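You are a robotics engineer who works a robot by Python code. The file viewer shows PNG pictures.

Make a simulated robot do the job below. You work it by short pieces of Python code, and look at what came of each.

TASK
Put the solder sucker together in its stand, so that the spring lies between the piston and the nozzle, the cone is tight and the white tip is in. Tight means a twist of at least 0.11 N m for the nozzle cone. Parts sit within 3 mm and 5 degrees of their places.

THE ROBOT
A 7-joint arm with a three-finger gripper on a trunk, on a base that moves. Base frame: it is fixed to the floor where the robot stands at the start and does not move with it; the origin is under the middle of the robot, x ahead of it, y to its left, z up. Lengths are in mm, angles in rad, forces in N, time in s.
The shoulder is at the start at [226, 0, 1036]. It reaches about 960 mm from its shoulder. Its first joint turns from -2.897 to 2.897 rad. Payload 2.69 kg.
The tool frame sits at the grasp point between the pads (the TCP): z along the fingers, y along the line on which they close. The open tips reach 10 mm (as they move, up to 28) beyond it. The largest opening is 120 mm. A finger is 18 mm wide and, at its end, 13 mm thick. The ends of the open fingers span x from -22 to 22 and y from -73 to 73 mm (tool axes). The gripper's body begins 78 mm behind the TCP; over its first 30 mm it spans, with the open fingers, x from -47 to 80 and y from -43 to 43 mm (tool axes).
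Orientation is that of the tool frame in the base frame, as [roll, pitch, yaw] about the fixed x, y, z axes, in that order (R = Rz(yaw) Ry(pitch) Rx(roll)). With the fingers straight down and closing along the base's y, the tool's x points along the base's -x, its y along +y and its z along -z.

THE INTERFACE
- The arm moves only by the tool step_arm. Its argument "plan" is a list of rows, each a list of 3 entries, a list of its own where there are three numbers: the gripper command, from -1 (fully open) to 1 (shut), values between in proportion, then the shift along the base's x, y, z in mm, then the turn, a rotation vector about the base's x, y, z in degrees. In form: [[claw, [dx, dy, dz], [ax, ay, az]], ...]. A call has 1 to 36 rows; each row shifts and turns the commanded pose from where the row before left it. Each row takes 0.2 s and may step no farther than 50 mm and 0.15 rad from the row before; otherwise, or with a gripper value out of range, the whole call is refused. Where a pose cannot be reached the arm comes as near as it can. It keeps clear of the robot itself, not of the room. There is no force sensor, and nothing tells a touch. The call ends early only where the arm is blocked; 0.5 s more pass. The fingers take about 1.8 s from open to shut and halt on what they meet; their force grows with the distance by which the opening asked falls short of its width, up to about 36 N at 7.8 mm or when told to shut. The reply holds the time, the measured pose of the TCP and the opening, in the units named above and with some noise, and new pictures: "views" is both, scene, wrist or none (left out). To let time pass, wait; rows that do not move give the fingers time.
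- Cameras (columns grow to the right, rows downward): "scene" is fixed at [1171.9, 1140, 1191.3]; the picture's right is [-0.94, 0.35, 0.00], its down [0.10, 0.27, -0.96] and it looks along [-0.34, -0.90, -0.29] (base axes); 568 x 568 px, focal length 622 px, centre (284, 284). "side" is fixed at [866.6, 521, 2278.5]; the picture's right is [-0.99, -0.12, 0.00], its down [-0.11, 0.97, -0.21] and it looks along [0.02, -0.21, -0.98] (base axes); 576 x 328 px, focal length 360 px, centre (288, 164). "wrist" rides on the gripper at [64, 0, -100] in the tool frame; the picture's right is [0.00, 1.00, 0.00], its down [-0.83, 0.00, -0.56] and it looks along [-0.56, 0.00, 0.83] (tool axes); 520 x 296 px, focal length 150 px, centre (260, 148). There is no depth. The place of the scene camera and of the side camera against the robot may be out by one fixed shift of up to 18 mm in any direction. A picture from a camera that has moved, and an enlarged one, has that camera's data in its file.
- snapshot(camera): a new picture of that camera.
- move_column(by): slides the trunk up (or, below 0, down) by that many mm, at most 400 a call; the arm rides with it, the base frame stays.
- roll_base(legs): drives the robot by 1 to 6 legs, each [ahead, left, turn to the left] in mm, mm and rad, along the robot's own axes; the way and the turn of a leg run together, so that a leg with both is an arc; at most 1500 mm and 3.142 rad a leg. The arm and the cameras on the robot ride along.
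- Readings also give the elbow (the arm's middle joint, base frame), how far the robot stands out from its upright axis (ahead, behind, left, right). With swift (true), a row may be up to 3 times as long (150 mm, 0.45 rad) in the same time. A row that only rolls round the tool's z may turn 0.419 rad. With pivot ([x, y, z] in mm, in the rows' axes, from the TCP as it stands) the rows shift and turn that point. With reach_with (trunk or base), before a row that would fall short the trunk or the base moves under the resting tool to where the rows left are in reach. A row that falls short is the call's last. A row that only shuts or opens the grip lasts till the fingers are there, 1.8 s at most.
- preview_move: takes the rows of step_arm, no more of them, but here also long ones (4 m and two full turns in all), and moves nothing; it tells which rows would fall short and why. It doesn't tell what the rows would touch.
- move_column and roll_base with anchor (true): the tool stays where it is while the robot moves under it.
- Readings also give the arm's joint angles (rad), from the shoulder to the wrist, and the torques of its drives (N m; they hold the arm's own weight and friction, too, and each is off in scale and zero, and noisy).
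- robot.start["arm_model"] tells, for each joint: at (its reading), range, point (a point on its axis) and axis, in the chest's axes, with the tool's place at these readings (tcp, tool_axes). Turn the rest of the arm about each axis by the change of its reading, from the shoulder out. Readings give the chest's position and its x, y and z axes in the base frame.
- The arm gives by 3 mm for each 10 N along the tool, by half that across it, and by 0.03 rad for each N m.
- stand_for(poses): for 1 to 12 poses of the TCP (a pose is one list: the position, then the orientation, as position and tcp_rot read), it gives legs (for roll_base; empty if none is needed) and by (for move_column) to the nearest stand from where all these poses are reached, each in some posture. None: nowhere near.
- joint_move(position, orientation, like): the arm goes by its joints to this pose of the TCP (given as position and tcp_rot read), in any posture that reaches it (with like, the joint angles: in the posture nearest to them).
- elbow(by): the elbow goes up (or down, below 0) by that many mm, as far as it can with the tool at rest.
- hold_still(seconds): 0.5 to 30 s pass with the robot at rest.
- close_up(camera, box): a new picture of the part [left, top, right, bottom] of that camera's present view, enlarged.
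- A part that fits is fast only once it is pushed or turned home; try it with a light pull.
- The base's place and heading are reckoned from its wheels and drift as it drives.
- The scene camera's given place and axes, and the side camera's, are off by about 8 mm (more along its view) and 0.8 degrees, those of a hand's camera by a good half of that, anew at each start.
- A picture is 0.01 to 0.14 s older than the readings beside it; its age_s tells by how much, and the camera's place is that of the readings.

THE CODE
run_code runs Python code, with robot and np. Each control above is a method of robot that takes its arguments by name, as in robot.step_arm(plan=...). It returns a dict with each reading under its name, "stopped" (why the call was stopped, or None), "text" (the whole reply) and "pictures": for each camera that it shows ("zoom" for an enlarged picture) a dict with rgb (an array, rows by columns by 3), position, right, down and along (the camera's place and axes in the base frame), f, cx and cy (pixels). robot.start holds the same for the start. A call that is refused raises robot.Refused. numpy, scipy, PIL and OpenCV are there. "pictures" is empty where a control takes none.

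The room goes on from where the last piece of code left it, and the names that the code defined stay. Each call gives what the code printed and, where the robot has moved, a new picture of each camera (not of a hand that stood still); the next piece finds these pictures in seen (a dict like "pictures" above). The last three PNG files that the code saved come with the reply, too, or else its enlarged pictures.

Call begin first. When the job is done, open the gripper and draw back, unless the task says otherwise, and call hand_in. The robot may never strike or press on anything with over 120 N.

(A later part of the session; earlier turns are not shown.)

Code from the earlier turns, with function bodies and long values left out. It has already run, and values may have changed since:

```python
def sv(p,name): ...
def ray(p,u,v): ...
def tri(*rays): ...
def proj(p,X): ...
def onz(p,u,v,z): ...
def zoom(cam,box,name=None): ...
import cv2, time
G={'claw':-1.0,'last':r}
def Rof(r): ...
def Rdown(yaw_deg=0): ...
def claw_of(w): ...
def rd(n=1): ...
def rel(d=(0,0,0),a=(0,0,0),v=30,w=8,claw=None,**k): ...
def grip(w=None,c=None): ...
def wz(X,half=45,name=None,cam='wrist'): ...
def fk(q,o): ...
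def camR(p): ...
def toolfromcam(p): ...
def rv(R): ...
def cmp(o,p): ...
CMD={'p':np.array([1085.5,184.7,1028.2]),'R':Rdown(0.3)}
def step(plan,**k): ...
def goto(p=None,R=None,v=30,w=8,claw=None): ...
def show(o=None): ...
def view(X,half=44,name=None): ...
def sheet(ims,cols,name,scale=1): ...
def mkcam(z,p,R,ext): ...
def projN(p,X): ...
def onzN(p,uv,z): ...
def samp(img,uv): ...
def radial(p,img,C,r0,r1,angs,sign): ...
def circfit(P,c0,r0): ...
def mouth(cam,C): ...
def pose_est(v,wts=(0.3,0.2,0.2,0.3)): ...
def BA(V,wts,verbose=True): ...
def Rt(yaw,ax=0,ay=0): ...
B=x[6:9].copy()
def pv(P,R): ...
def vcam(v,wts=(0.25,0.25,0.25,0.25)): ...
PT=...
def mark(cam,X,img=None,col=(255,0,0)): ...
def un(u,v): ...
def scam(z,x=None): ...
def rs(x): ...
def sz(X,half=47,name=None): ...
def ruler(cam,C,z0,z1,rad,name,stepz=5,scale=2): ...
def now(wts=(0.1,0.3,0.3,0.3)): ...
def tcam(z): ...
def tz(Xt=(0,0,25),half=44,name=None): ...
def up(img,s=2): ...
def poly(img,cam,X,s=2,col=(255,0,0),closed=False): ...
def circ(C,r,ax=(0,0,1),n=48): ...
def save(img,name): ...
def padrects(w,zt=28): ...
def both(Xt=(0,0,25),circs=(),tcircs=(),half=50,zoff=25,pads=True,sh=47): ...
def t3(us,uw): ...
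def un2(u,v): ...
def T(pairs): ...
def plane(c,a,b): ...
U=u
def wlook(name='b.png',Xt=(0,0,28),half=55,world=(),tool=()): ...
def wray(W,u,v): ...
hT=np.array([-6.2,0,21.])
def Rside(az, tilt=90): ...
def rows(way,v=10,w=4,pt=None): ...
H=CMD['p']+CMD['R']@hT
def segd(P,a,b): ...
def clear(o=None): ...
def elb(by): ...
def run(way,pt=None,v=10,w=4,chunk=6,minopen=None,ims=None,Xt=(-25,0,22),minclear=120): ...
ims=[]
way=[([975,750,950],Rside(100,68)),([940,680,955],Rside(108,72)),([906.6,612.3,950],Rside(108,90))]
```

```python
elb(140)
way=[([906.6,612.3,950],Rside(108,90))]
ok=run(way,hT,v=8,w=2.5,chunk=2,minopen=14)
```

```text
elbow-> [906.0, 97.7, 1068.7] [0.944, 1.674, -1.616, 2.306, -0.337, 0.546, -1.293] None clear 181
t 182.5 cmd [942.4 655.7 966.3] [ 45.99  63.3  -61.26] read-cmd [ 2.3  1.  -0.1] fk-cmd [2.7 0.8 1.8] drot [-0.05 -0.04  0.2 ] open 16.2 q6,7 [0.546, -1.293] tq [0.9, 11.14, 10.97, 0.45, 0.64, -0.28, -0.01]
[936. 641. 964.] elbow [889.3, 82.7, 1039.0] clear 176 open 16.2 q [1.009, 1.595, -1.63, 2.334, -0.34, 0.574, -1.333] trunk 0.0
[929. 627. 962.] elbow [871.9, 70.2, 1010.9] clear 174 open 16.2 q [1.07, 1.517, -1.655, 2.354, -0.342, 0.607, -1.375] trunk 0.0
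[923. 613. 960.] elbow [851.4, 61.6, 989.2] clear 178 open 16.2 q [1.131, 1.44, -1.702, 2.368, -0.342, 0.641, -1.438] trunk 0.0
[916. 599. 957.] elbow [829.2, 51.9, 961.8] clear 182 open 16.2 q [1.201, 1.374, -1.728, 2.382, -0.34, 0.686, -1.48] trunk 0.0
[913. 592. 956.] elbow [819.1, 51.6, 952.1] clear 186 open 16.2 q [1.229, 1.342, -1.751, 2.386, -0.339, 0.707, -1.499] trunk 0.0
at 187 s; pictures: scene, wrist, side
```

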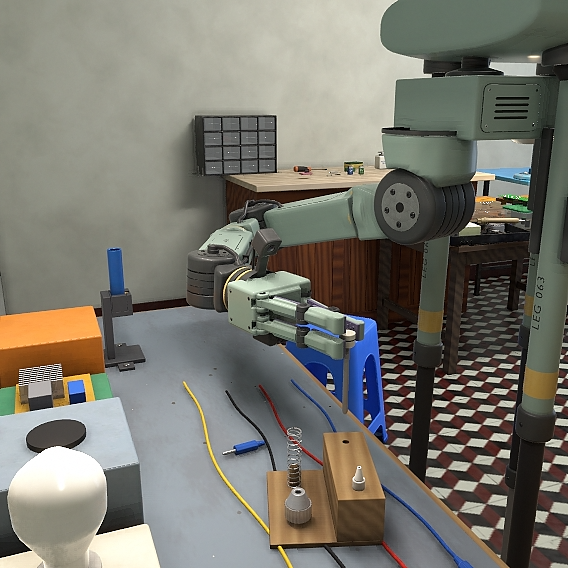

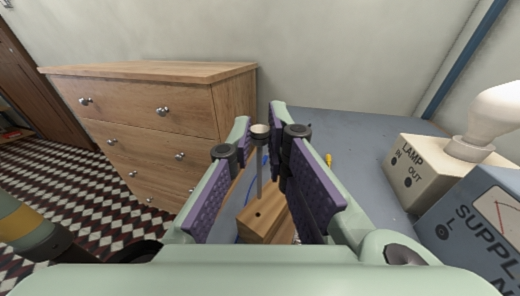

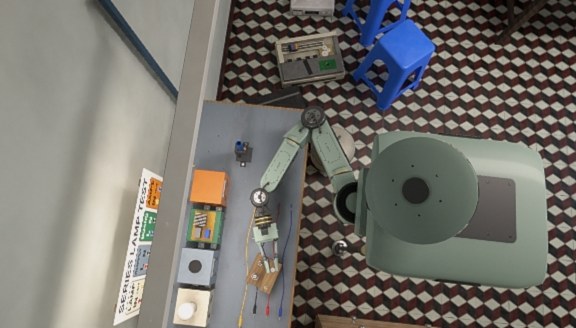

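```python
elb(90)
HOLE=np.array([906.6,612.3,832.5])
p,R=now();H=p+R@hT;print(H)
rel(np.array([HOLE[0],HOLE[1],925])-H,v=6);show();print(G['last']['elbow'])
def both2(Xw,world=(),tool=(),half=44,sh=47,Xt=None):
    p,R=now();c=sz(Xw,sh);img=up(c['rgb']);c2=tz(R.T@(np.array(Xw)-p) if Xt is None else Xt,half);im2=up(c2['rgb'])
    for X in world: poly(img,c,X,col=(0,255,0));poly(im2,c2,(X-p)@R,col=(0,255,0))
    for X in tool: poly(img,c,p+X@R.T,col=(255,0,255));poly(im2,c2,X,col=(255,0,255))
    save(img,'a.png');save(im2,'b.png');G['sc']=c;G['wc']=c2;G['pR']=(p,R);print('pose',p.round(2),rv(R));return p,R
ex=np.array([1.,0,0])
PTL=[circ(hT+6.2*ex,8.2,ex),circ(hT-6.2*ex,8.2,ex),circ(hT-80*ex,3,ex)]
p,R=both2(HOLE+[0,0,45],world=[circ(HOLE,3.5)],tool=PTL,sh=62,half=95,Xt=hT-40*ex)
```

```text
elbow-> [836.0, 48.1, 1035.3] [1.176, 1.597, -1.831, 2.389, 0.077, 0.677, -1.887] None clear 182
t 187.8 cmd [913.1 592.3 956.2] [ 55.85  76.87 -55.85] read-cmd [1.3 1.8 1.4] fk-cmd [3.  0.5 2. ] drot [ 0.01  0.04 -0.08] open 16.2 q6,7 [0.677, -1.887] tq [1.16, 10.73, 9.84, 2.38, 0.89, 0.63, -0.01]
[908.44206263 613.34358256 951.90969625]
t 189.5 cmd [911.2 591.3 929.3] [ 55.85  76.87 -55.85] read-cmd [2.  1.7 0.6] fk-cmd [4.1 1.1 0.9] drot [ 0.03  0.1  -0.19] open 16.2 q6,7 [0.677, -1.941] tq [0.69, 11.27, 9.79, 2.79, 0.89, 0.56, -0.07]
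[840.4, 49.2, 1017.1]
pose [914.06 592.82 930.41] [ 56.02  76.84 -55.95]
at 190 s; pictures: scene, wrist, side, a.png, b.png
```

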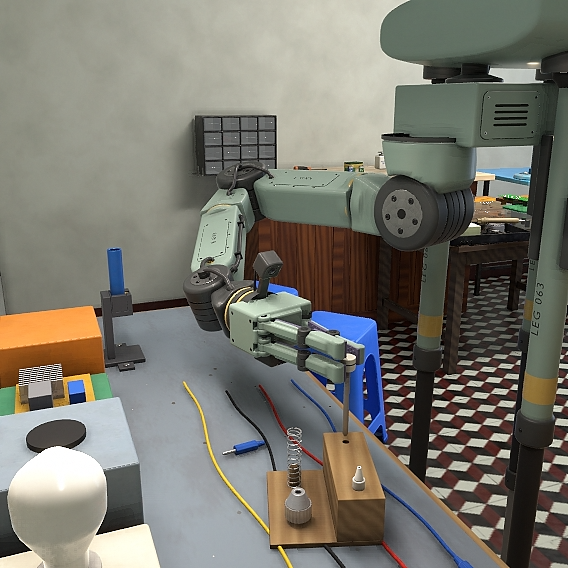

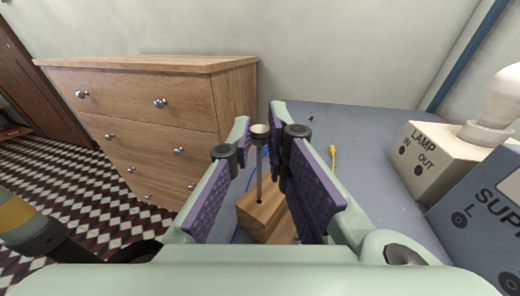

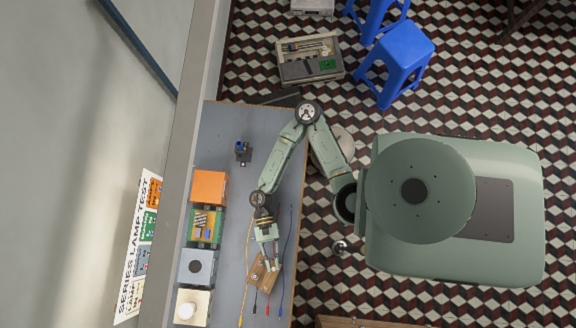

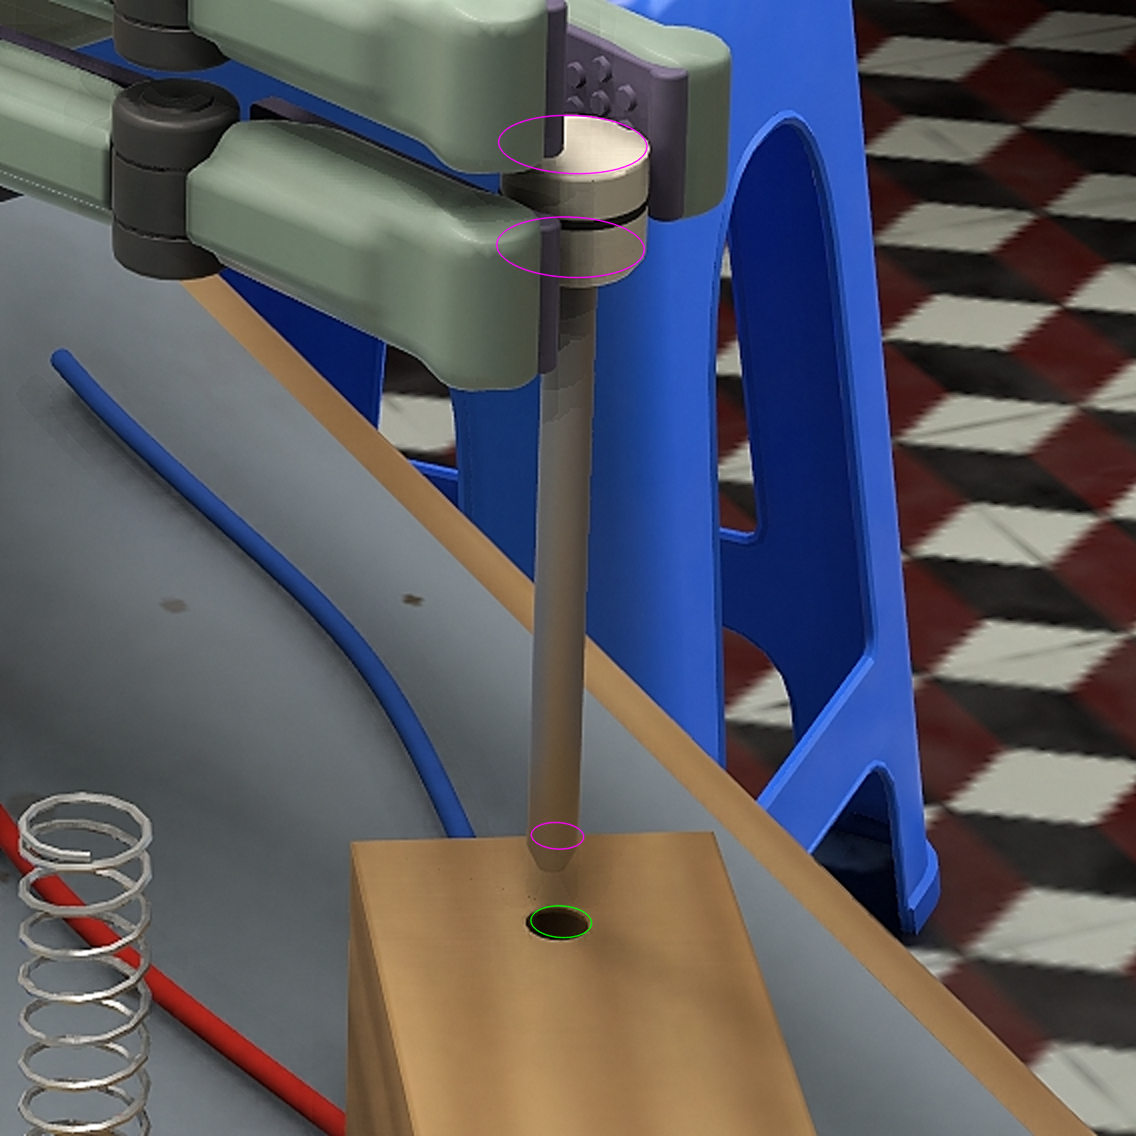

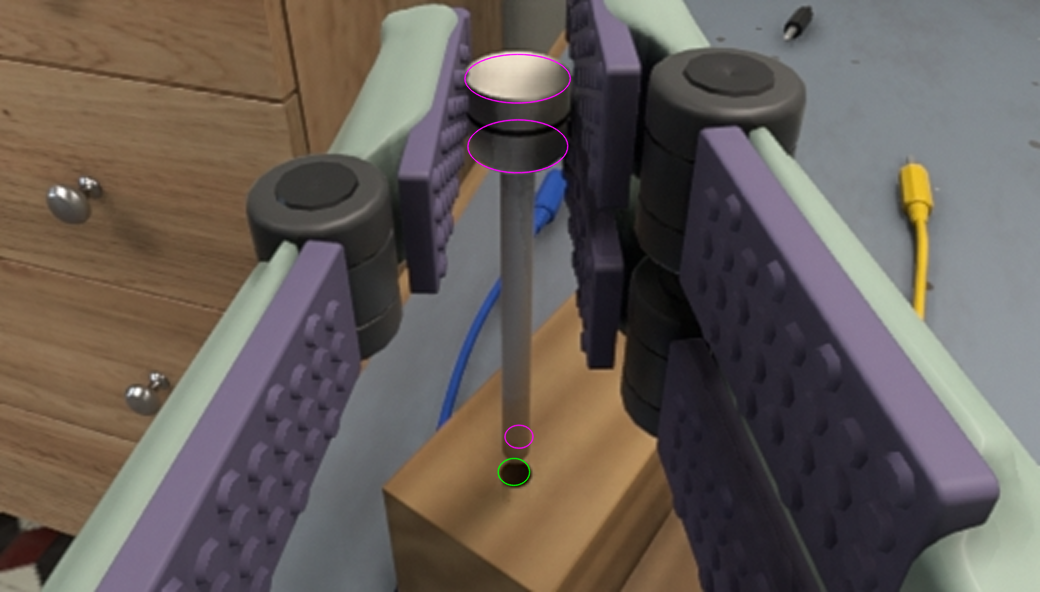

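```python
p,R=both2(HOLE+[0,0,5],half=44)
a=cv2.imread('a.png')[400:750,400:750];b=cv2.imread('b.png')[200:400,420:620]
cv2.imwrite('a.png',cv2.resize(a,None,fx=2,fy=2,interpolation=cv2.INTER_CUBIC));cv2.imwrite('b.png',cv2.resize(b,None,fx=4,fy=4,interpolation=cv2.INTER_CUBIC))
```

```text
pose [914.06 592.82 930.44] [ 56.01  76.85 -55.94]
at 190 s; pictures: scene, wrist, side, a.png, b.png
```

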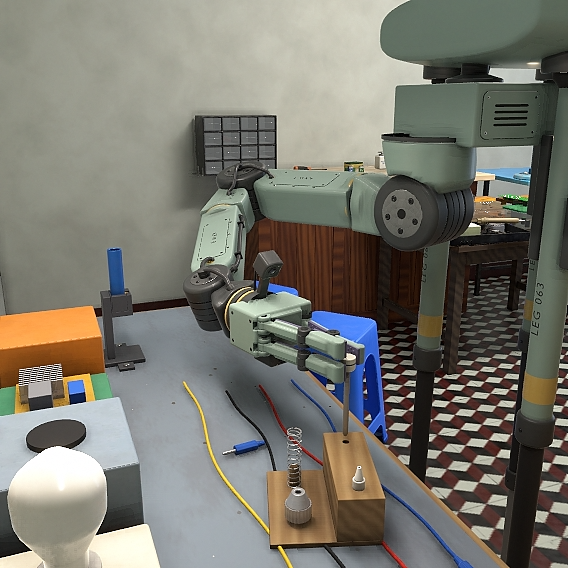

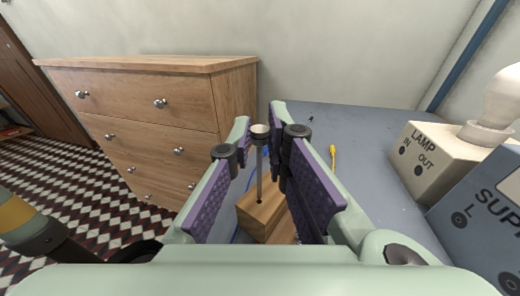

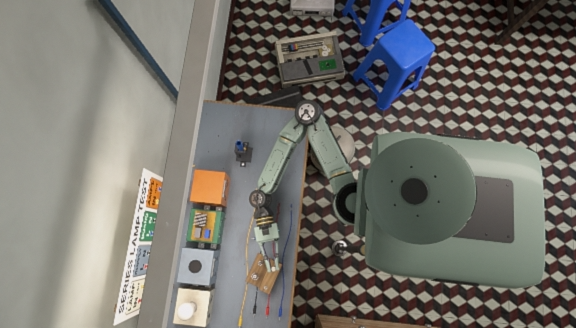

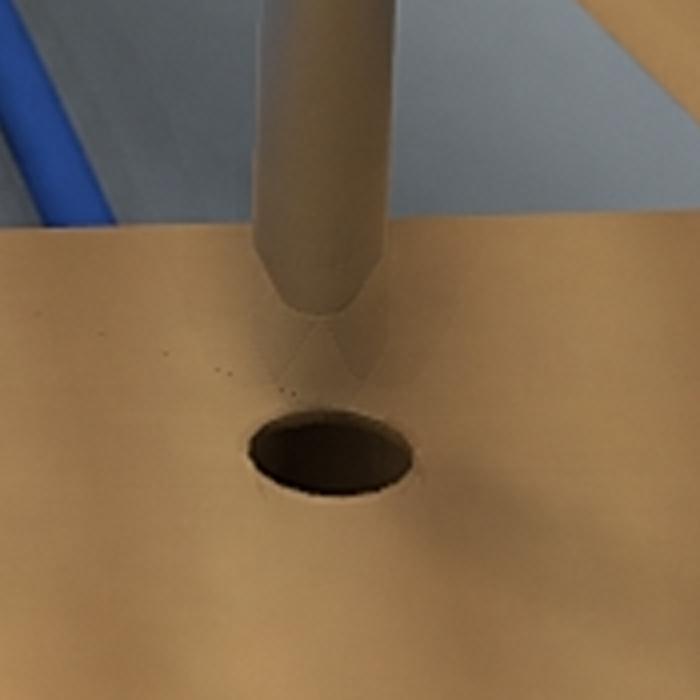

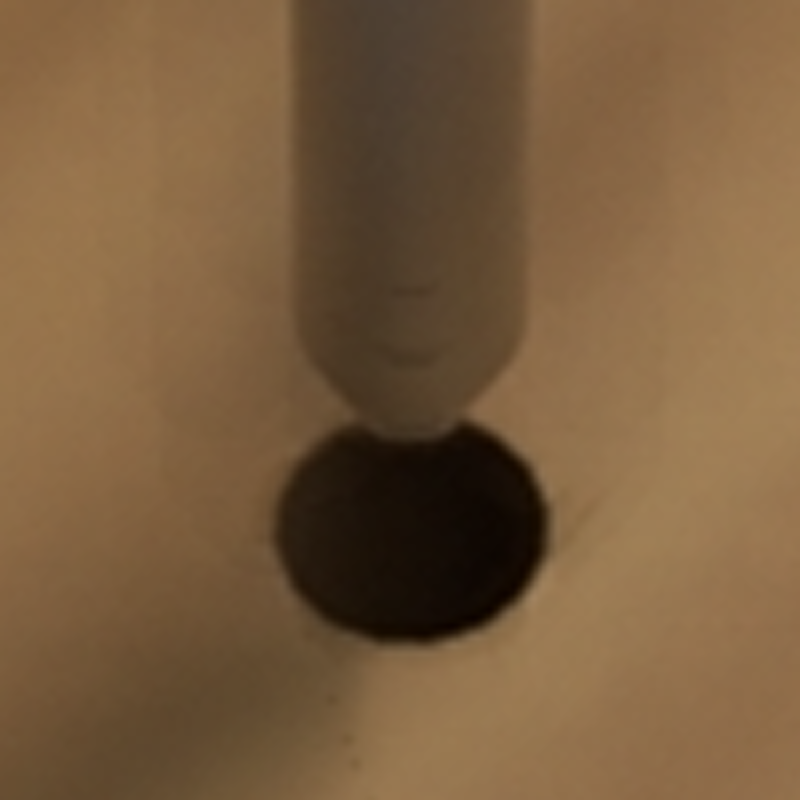

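```python
Xh,e1=t3((400+331/2,400+452/2),(420+413/4,200+525/4))
Xr,e2=t3((400+318/2,400+298/2),(420+411/4,200+402/4))
d=R@(Xh-Xr);print(Xh,e1,Xr,e2,d)
assert np.linalg.norm(d[:2])<2
rel([d[0],d[1],-5],v=2.5);show()
c1=sz(HOLE+[0,0,25]);
rel([0,0,-15],v=2.5);show()
c2=sz(HOLE+[0,0,25]);sheet([c1['rgb'],c2['rgb']],2,'a.png');print(G['last']['elbow'])
```

```text
[-98.27968166  -0.70851937  20.39981206] [0.1, 0.1] [-91.33849035  -0.81472142  19.10772479] [0.2, 0.2] [-0.29537922  1.26947601 -6.93989099]
t 191.2 cmd [911.  592.6 924.3] [ 55.85  76.87 -55.85] read-cmd [2.  1.  0.5] fk-cmd [3.4 1.6 0.3] drot [-0.   -0.01 -0.19] open 16.2 q6,7 [0.672, -1.948] tq [0.92, 10.49, 9.42, 3.23, 0.84, 0.62, -0.06]
t 192.6 cmd [911.  592.6 909.3] [ 55.85  76.87 -55.85] read-cmd [2.  1.5 1.6] fk-cmd [3.  1.1 1.3] drot [ 0.03  0.1  -0.14] open 16.2 q6,7 [0.677, -1.965] tq [0.95, 10.5, 9.41, 3.43, 0.88, 0.7, -0.06]
[842.4, 51.8, 1005.1]
at 193 s; pictures: scene, wrist, side, a.png
```

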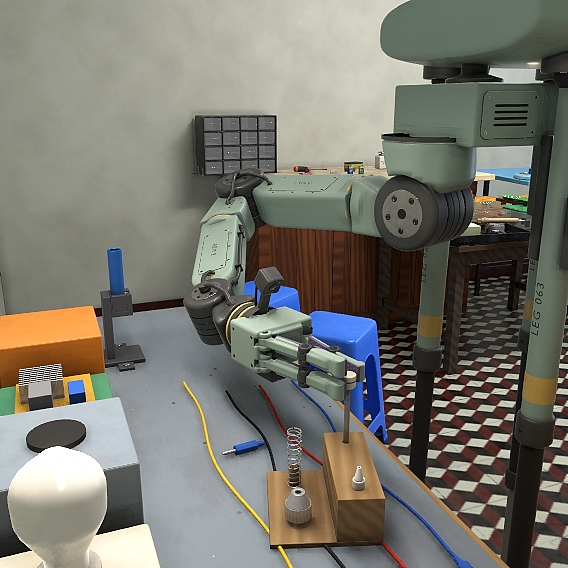

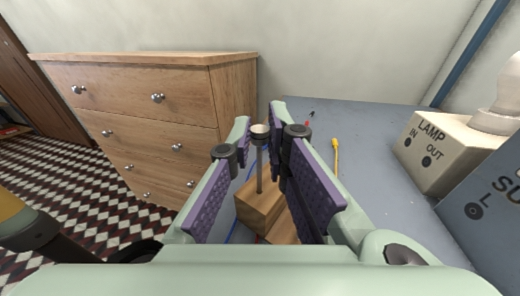

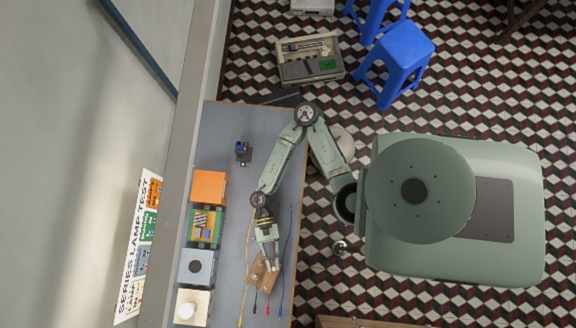

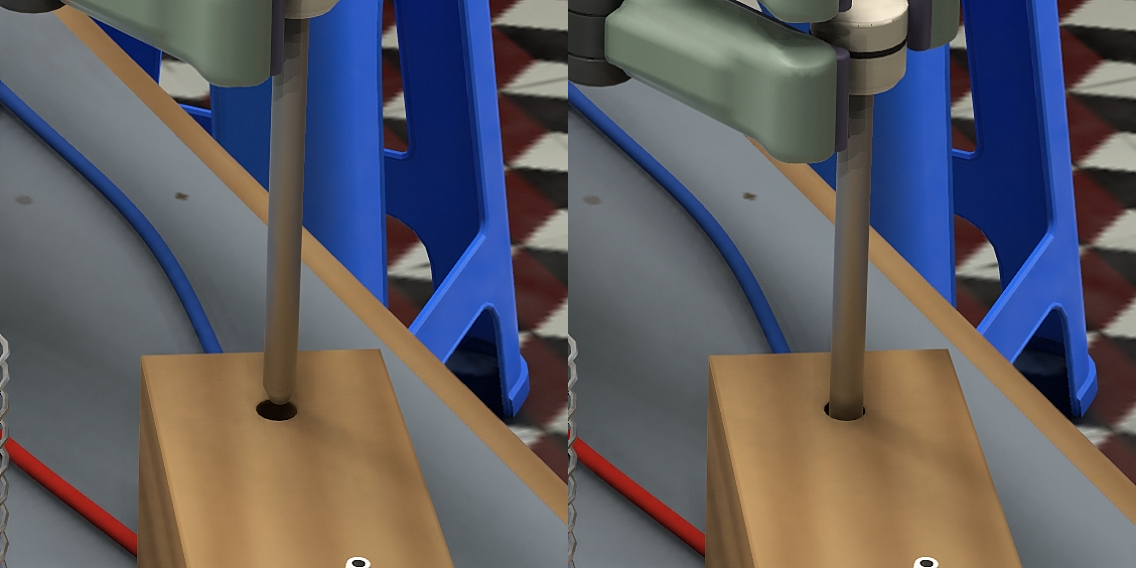

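```python
rel([0,0,-16],v=3);show();rel([0,0,-15.5],v=3);show();print(G['last']['elbow'])
c1=sz(HOLE+[20,0,25],60)
print(grip(27))
c2=sz(HOLE+[20,0,25],60);sheet([mark(c1,PT['piston']),mark(c2,PT['piston'])],2,'a.png')
```

```text
t 194.1 cmd [911.  592.6 893.3] [ 55.85  76.87 -55.85] read-cmd [1.7 0.8 0.5] fk-cmd [3.4 1.3 0.6] drot [ 0.05  0.09 -0.31] open 16.2 q6,7 [0.682, -1.984] tq [1.05, 11.0, 9.44, 3.8, 0.91, 0.64, -0.05]
t 195.7 cmd [911.  592.6 877.8] [ 55.85  76.87 -55.85] read-cmd [2.4 1.8 1.3] fk-cmd [3.  1.3 1.4] drot [ 0.01  0.04 -0.08] open 16.2 q6,7 [0.688, -2.002] tq [1.34, 10.88, 9.01, 3.95, 0.89, 0.68, -0.08]
[843.4, 54.3, 985.0]
27.2
at 197 s; pictures: scene, wrist, side, a.png
```

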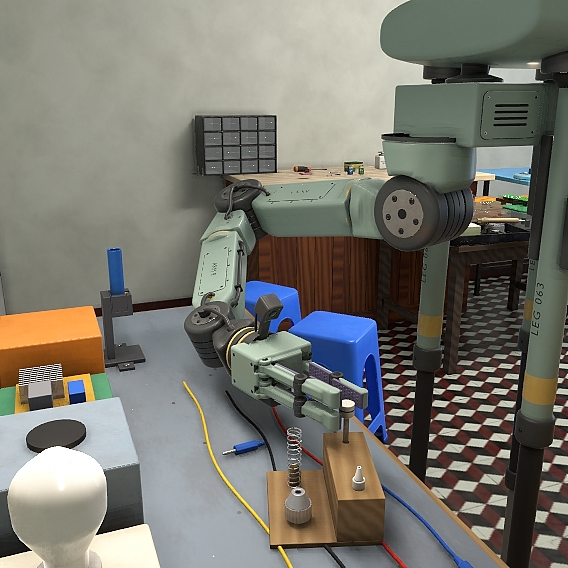

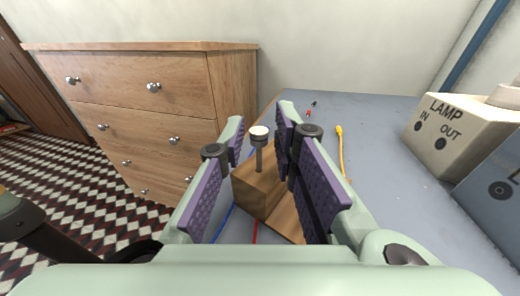

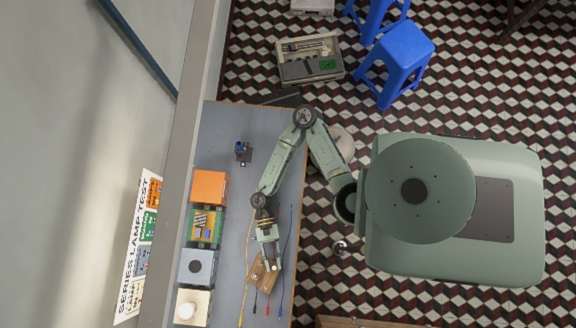

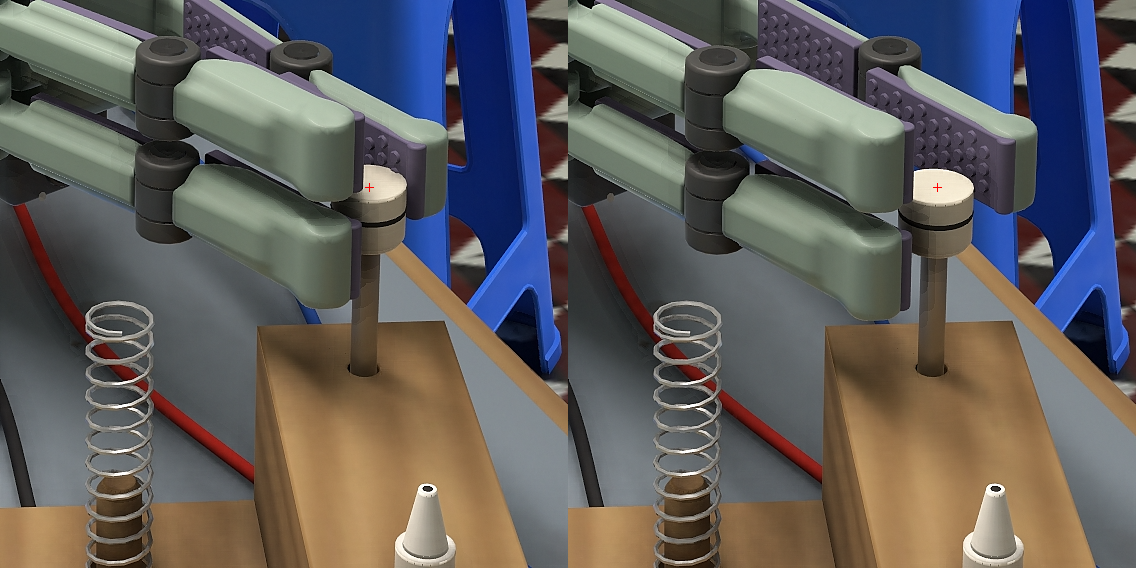

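```python
rel([0,0,50],v=8);rel([0,0,40],v=15)
way=[([920,640,985],Rside(108,60)),([930,640,975],Rside(100,0))]
print(robot.preview_move(plan=rows(way,30,8,hT))['text'])
ok=run(way,hT,v=15,w=4,chunk=4)
```

```text
every row is in reach
[918. 608. 985.] elbow [850.4, 75.0, 1141.8] clear 221 open 27.2 q [1.114, 1.874, -1.667, 2.405, 0.094, 0.6, -1.693] trunk 0.0
[ 925.  626. 1001.] elbow [844.5, 121.0, 1224.2] clear 289 open 27.2 q [1.063, 2.126, -1.517, 2.358, 0.021, 0.613, -1.428] trunk 0.0
[ 926.  630. 1002.] elbow [858.4, 136.8, 1242.2] clear 327 open 27.2 q [0.998, 2.155, -1.37, 2.32, -0.389, 0.705, -0.885] trunk 0.0
[ 927.  635. 1001.] elbow [887.1, 172.0, 1245.6] clear 342 open 27.2 q [0.843, 2.164, -1.286, 2.25, -0.688, 0.93, -0.468] trunk 0.0
[928. 641. 999.] elbow [926.2, 221.8, 1242.9] clear 329 open 27.2 q [0.637, 2.157, -1.276, 2.166, -0.862, 1.203, -0.202] trunk 0.0
[929. 646. 996.] elbow [950.2, 287.3, 1241.6] clear 333 open 27.2 q [0.398, 2.155, -1.335, 2.058, -0.949, 1.48, -0.035] trunk 0.0
at 207 s; pictures: scene, wrist, side
```

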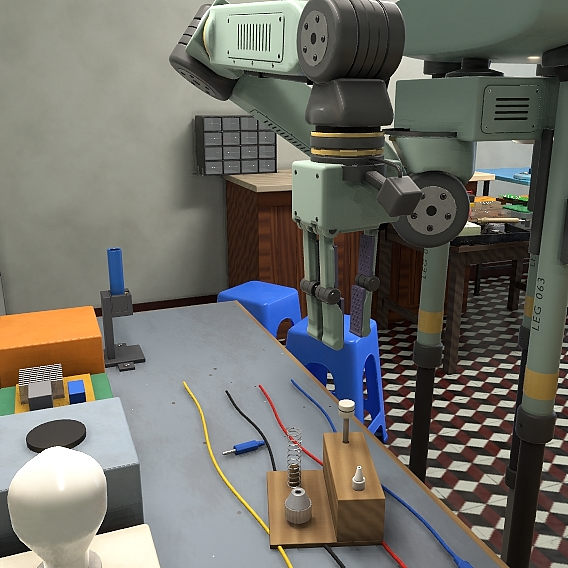

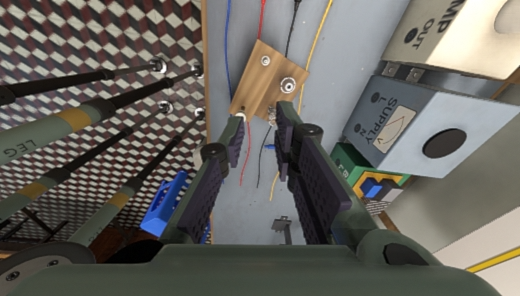

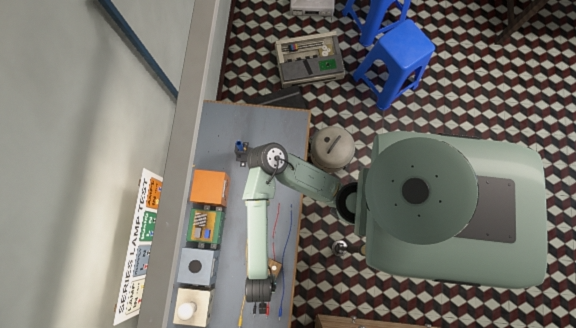

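```python
goto([PT['piston'][0],PT['piston'][1],930],Rdown(-116.4),v=15);show()
def servo(P,tol=0.5,n=2):
    for i in range(n):
        p,R=now();d=np.array(P)-p
        if np.linalg.norm(d)<tol: break
        rel(d,v=4)
servo([PT['piston'][0],PT['piston'][1],915],n=1)
rel([0,0,-23.5],v=4);show()
p,R=both(tcircs=[((0,0.5,14),8.2)],Xt=(0,0,20))
```

```text
t 208.6 cmd [906.7 612.3 930. ] [  -0.     0.  -116.4] read-cmd [2.3 2.6 1.4] fk-cmd [2.6 2.1 0.5] drot [ 0.06 -0.26 -0.17] open 27.2 q6,7 [1.529, 0.766] tq [1.34, 11.41, 9.66, -3.01, -0.15, -0.07, -0.07]
t 211.7 cmd [904.5 610.2 890.1] [  -0.     0.  -116.4] read-cmd [2.3 2.  0.7] fk-cmd [ 2.   2.2 -0. ] drot [ 0.11 -0.16 -0.06] open 27.2 q6,7 [1.477, 0.794] tq [0.93, 11.52, 9.08, -1.73, -0.19, -0.08, 0.0]
pose [906.54 612.13 890.5 ] [ 1.2000e-01  6.0000e-02 -1.1636e+02]
at 212 s; pictures: scene, wrist, side, a.png, b.png
```

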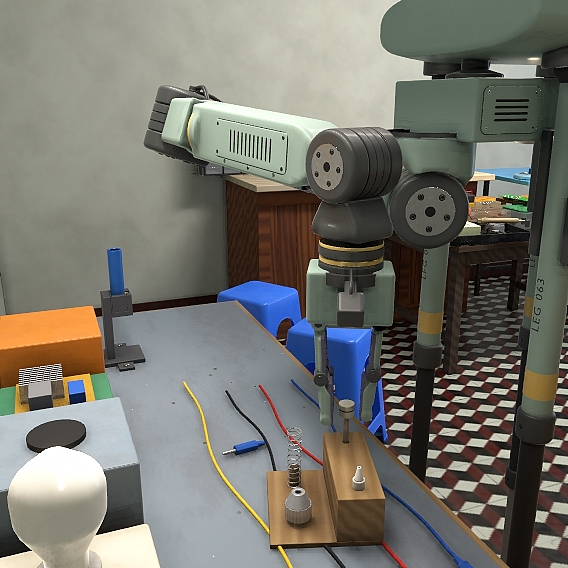

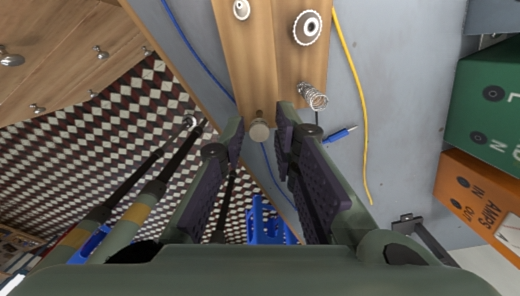

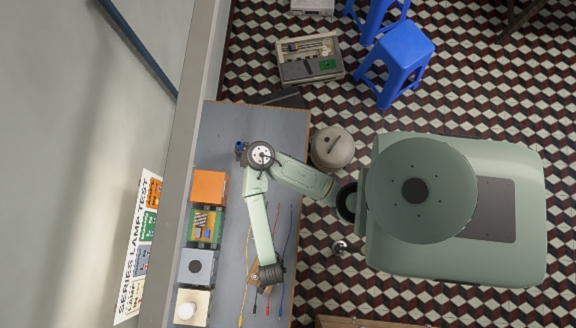

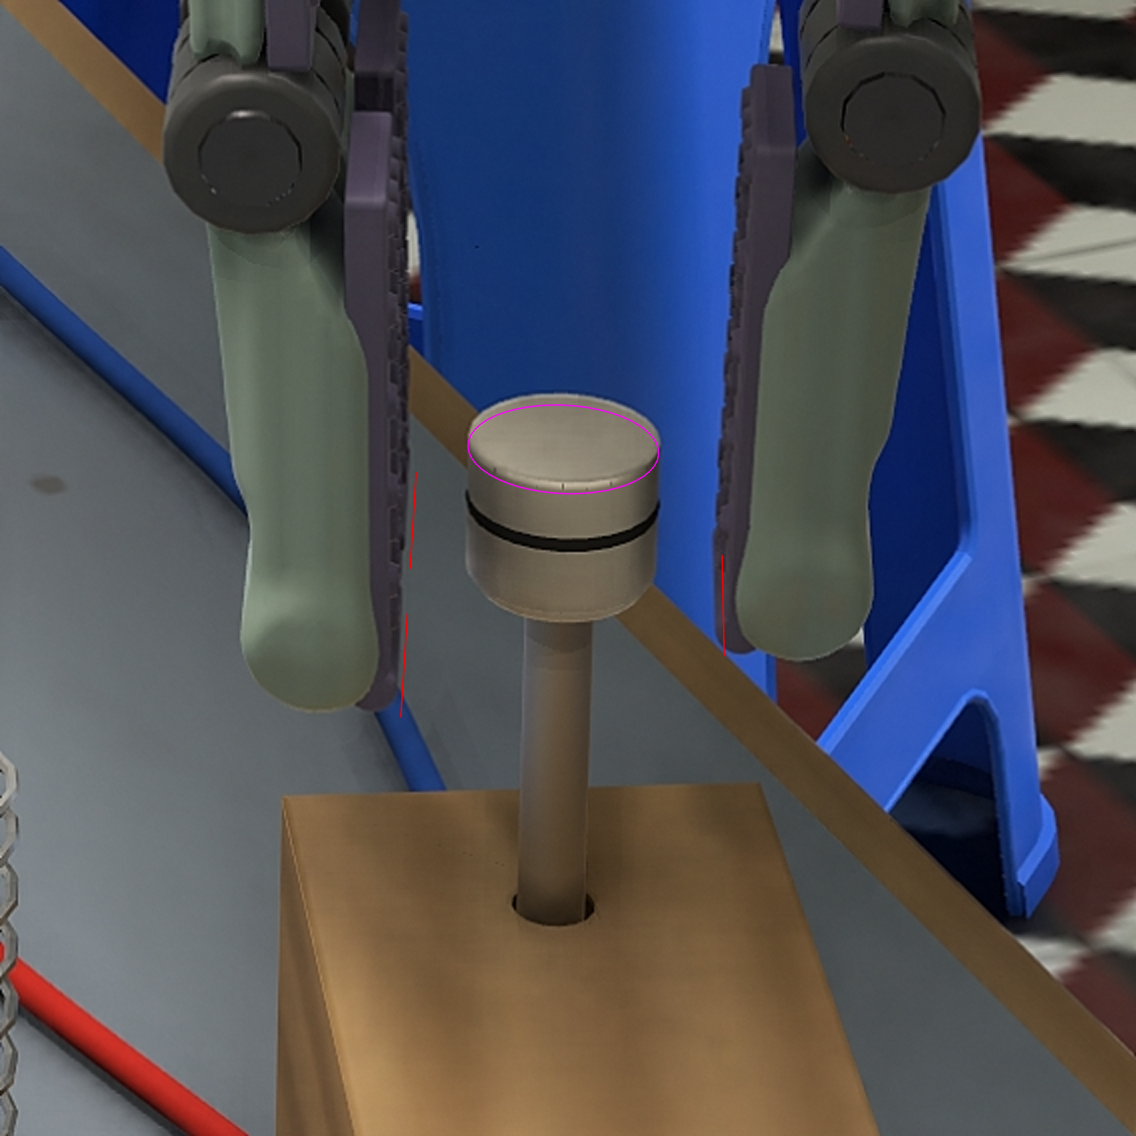

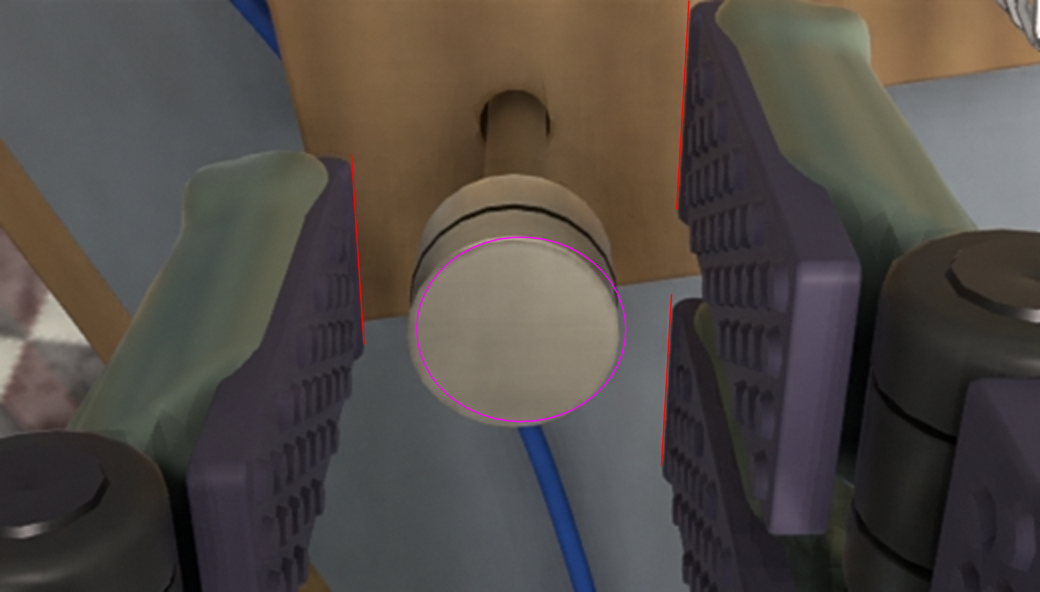

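```python
print(grip(20));print(grip(7.5));show()
ims=[tz((0,0,25),44)['rgb']]
rel([0,0,20],v=3);show();ims.append(tz((0,0,25),44)['rgb'])
G['last']=robot.hold_still(seconds=10);show();ims.append(tz((0,0,25),44)['rgb'])
rel([0,0,35],v=4);show();ims.append(tz((0,0,25),44)['rgb'])
sheet(ims,2,'c.png')
p,R=both(Xt=(0,0,50),tcircs=[((0,0.5,13.5),8.2),((0,0.5,100),3)],zoff=60,sh=62)
```

```text
19.9
15.7
t 213.8 cmd [904.5 610.2 890.1] [  -0.     0.  -116.4] read-cmd [2.3 2.  0.6] fk-cmd [ 2.5  1.8 -0. ] drot [ 0.11 -0.16 -0.06] open 15.7 q6,7 [1.477, 0.796] tq [1.37, 12.17, 9.61, -2.42, -0.13, 0.02, -0.03]
t 215.5 cmd [904.5 610.2 910.1] [  -0.     0.  -116.4] read-cmd [2.9 2.  1. ] fk-cmd [3.3 2.7 0.9] drot [ 0.04 -0.06  0.11] open 15.7 q6,7 [1.504, 0.782] tq [1.1, 12.45, 9.66, -2.89, -0.01, 0.13, -0.06]
t 225.5 cmd [904.5 610.2 910.1] [  -0.     0.  -116.4] read-cmd [2.9 1.9 0.7] fk-cmd [3.3 2.3 0.2] drot [ 0.14 -0.11 -0.  ] open 15.7 q6,7 [1.504, 0.782] tq [1.09, 11.52, 9.29, -2.52, -0.09, 0.04, -0.03]
t 227.6 cmd [904.5 610.2 945.1] [  -0.     0.  -116.4] read-cmd [3.  0.2 0.1] fk-cmd [2.2 1.4 0.3] drot [ 0.14 -0.11 -0.  ] open 15.7 q6,7 [1.555, 0.761] tq [1.33, 11.69, 9.32, -2.99, 0.0, 0.06, -0.14]
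pose [906.83 611.54 944.94] [ 7.0000e-02  5.0000e-02 -1.1627e+02]
at 228 s; pictures: scene, wrist, side, c.png, a.png, b.png
```

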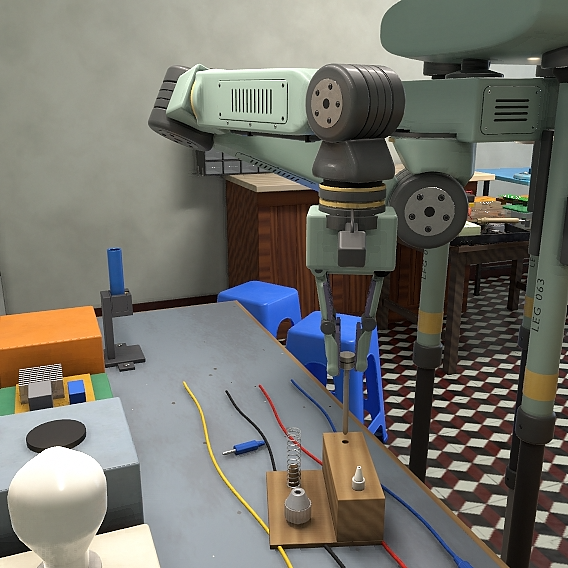

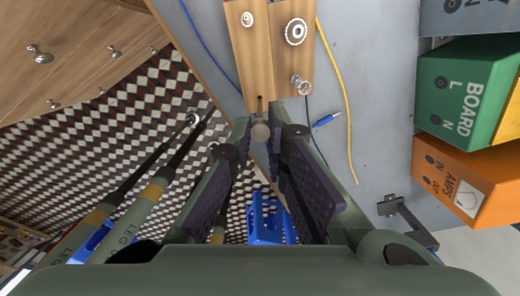

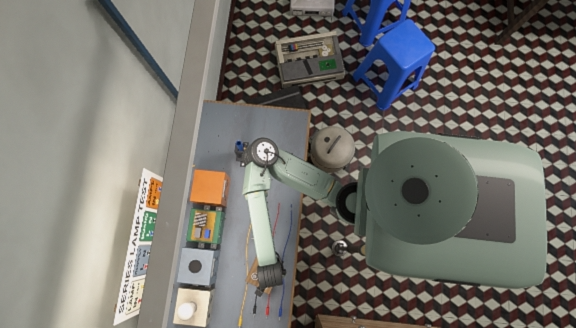

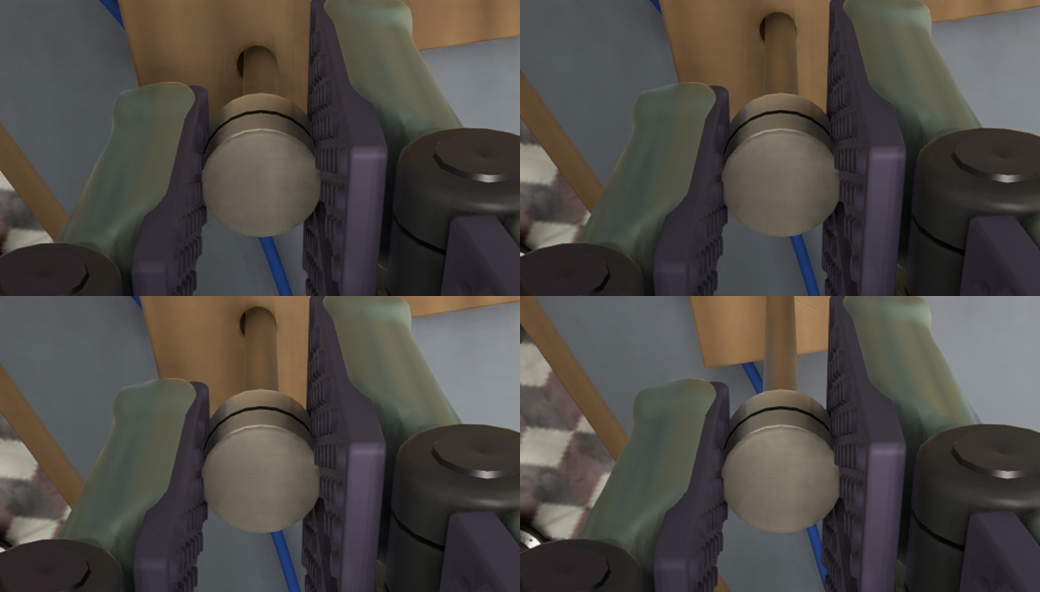

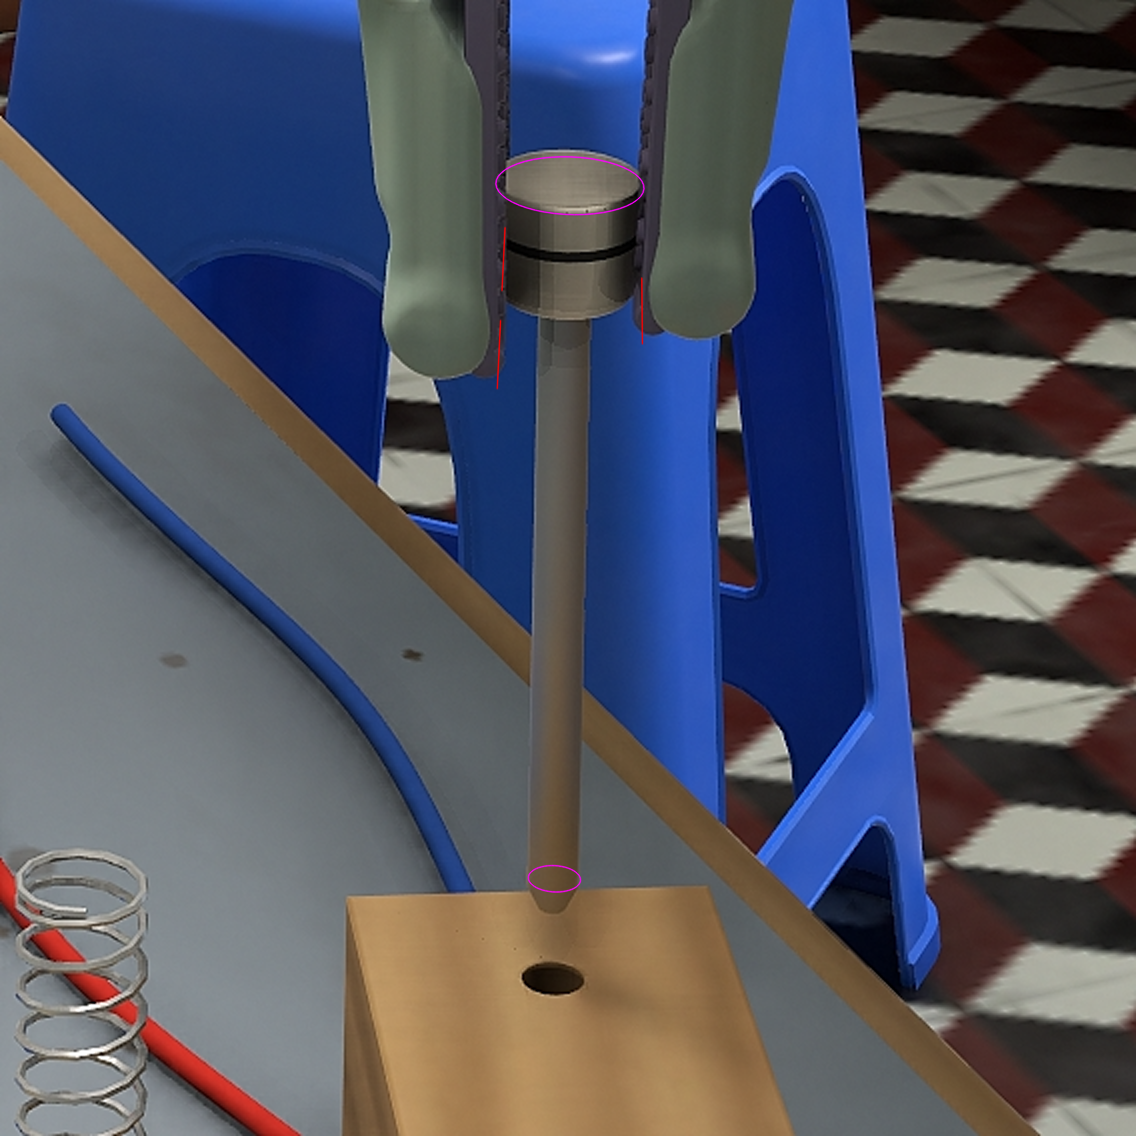

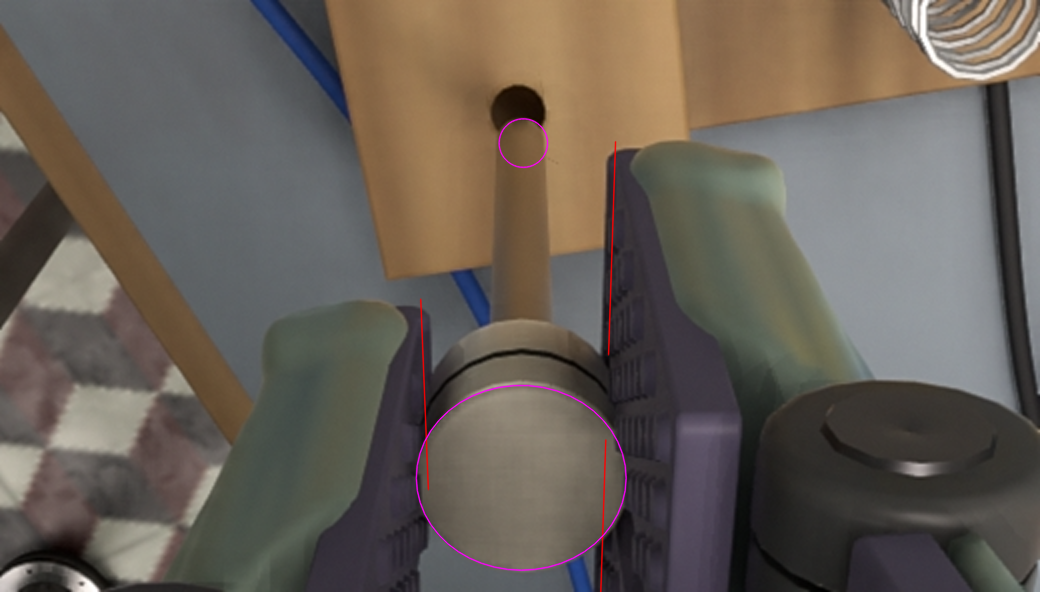

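```python
ims=[]
way=[([940,530,950],Rdown(-112)),([1020,230,950],Rdown(-94.5)),([1020,200,1078],Rdown(-94.5)),([B[0]-1.5,B[1]-1,1078],Rdown(-94.5))]
ok=run(way,None,v=8,w=2,chunk=10,minopen=14,ims=ims,Xt=(0,0,35))
sheet(ims,4,'c.png',0.6)
PTL=[circ((0,0.5,13.2),8.2),circ((0,0.4,100),3)]
p,R=both2(B+[0,0,20],world=[circ(B,10.8)],tool=PTL)
```

```text
[937. 537. 950.] elbow [953.7, 180.3, 1150.3] clear 234 open 15.7 q [0.674, 1.855, -1.211, 2.307, -1.122, 1.639, 0.527] trunk 0.0
[958. 461. 950.] elbow [907.9, 112.6, 1121.4] clear 244 open 15.7 q [0.915, 1.777, -1.161, 2.34, -1.131, 1.71, 0.253] trunk 0.0
[979. 384. 950.] elbow [833.8, 60.5, 1128.0] clear 272 open 15.7 q [1.169, 1.792, -1.189, 2.332, -1.143, 1.682, -0.094] trunk 0.0
[999. 307. 950.] elbow [777.2, 36.7, 1121.0] clear 263 open 15.7 q [1.349, 1.775, -1.21, 2.257, -1.187, 1.712, -0.436] trunk 0.0
[1020.  230.  950.] elbow [735.0, 20.3, 1118.0] clear 240 open 15.7 q [1.473, 1.773, -1.253, 2.131, -1.227, 1.721, -0.768] trunk 0.0
[1020.  212. 1025.] elbow [727.2, 31.4, 1150.2] clear 304 open 15.7 q [1.478, 1.854, -1.124, 1.997, -1.114, 1.833, -0.838] trunk 0.0
[1042.  192. 1078.] elbow [745.9, 41.5, 1174.3] clear 339 open 15.7 q [1.424, 1.916, -1.089, 1.808, -1.093, 1.92, -0.927] trunk 0.0
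[1092.  172. 1078.] elbow [786.8, 55.2, 1175.1] clear 322 open 15.7 q [1.311, 1.923, -1.166, 1.621, -1.169, 1.927, -1.026] trunk 0.0
pose [1097.01  173.14 1078.21] [ 1.800e-01  1.000e-02 -9.466e+01]
at 247 s; pictures: scene, wrist, side, c.png, a.png, b.png
```

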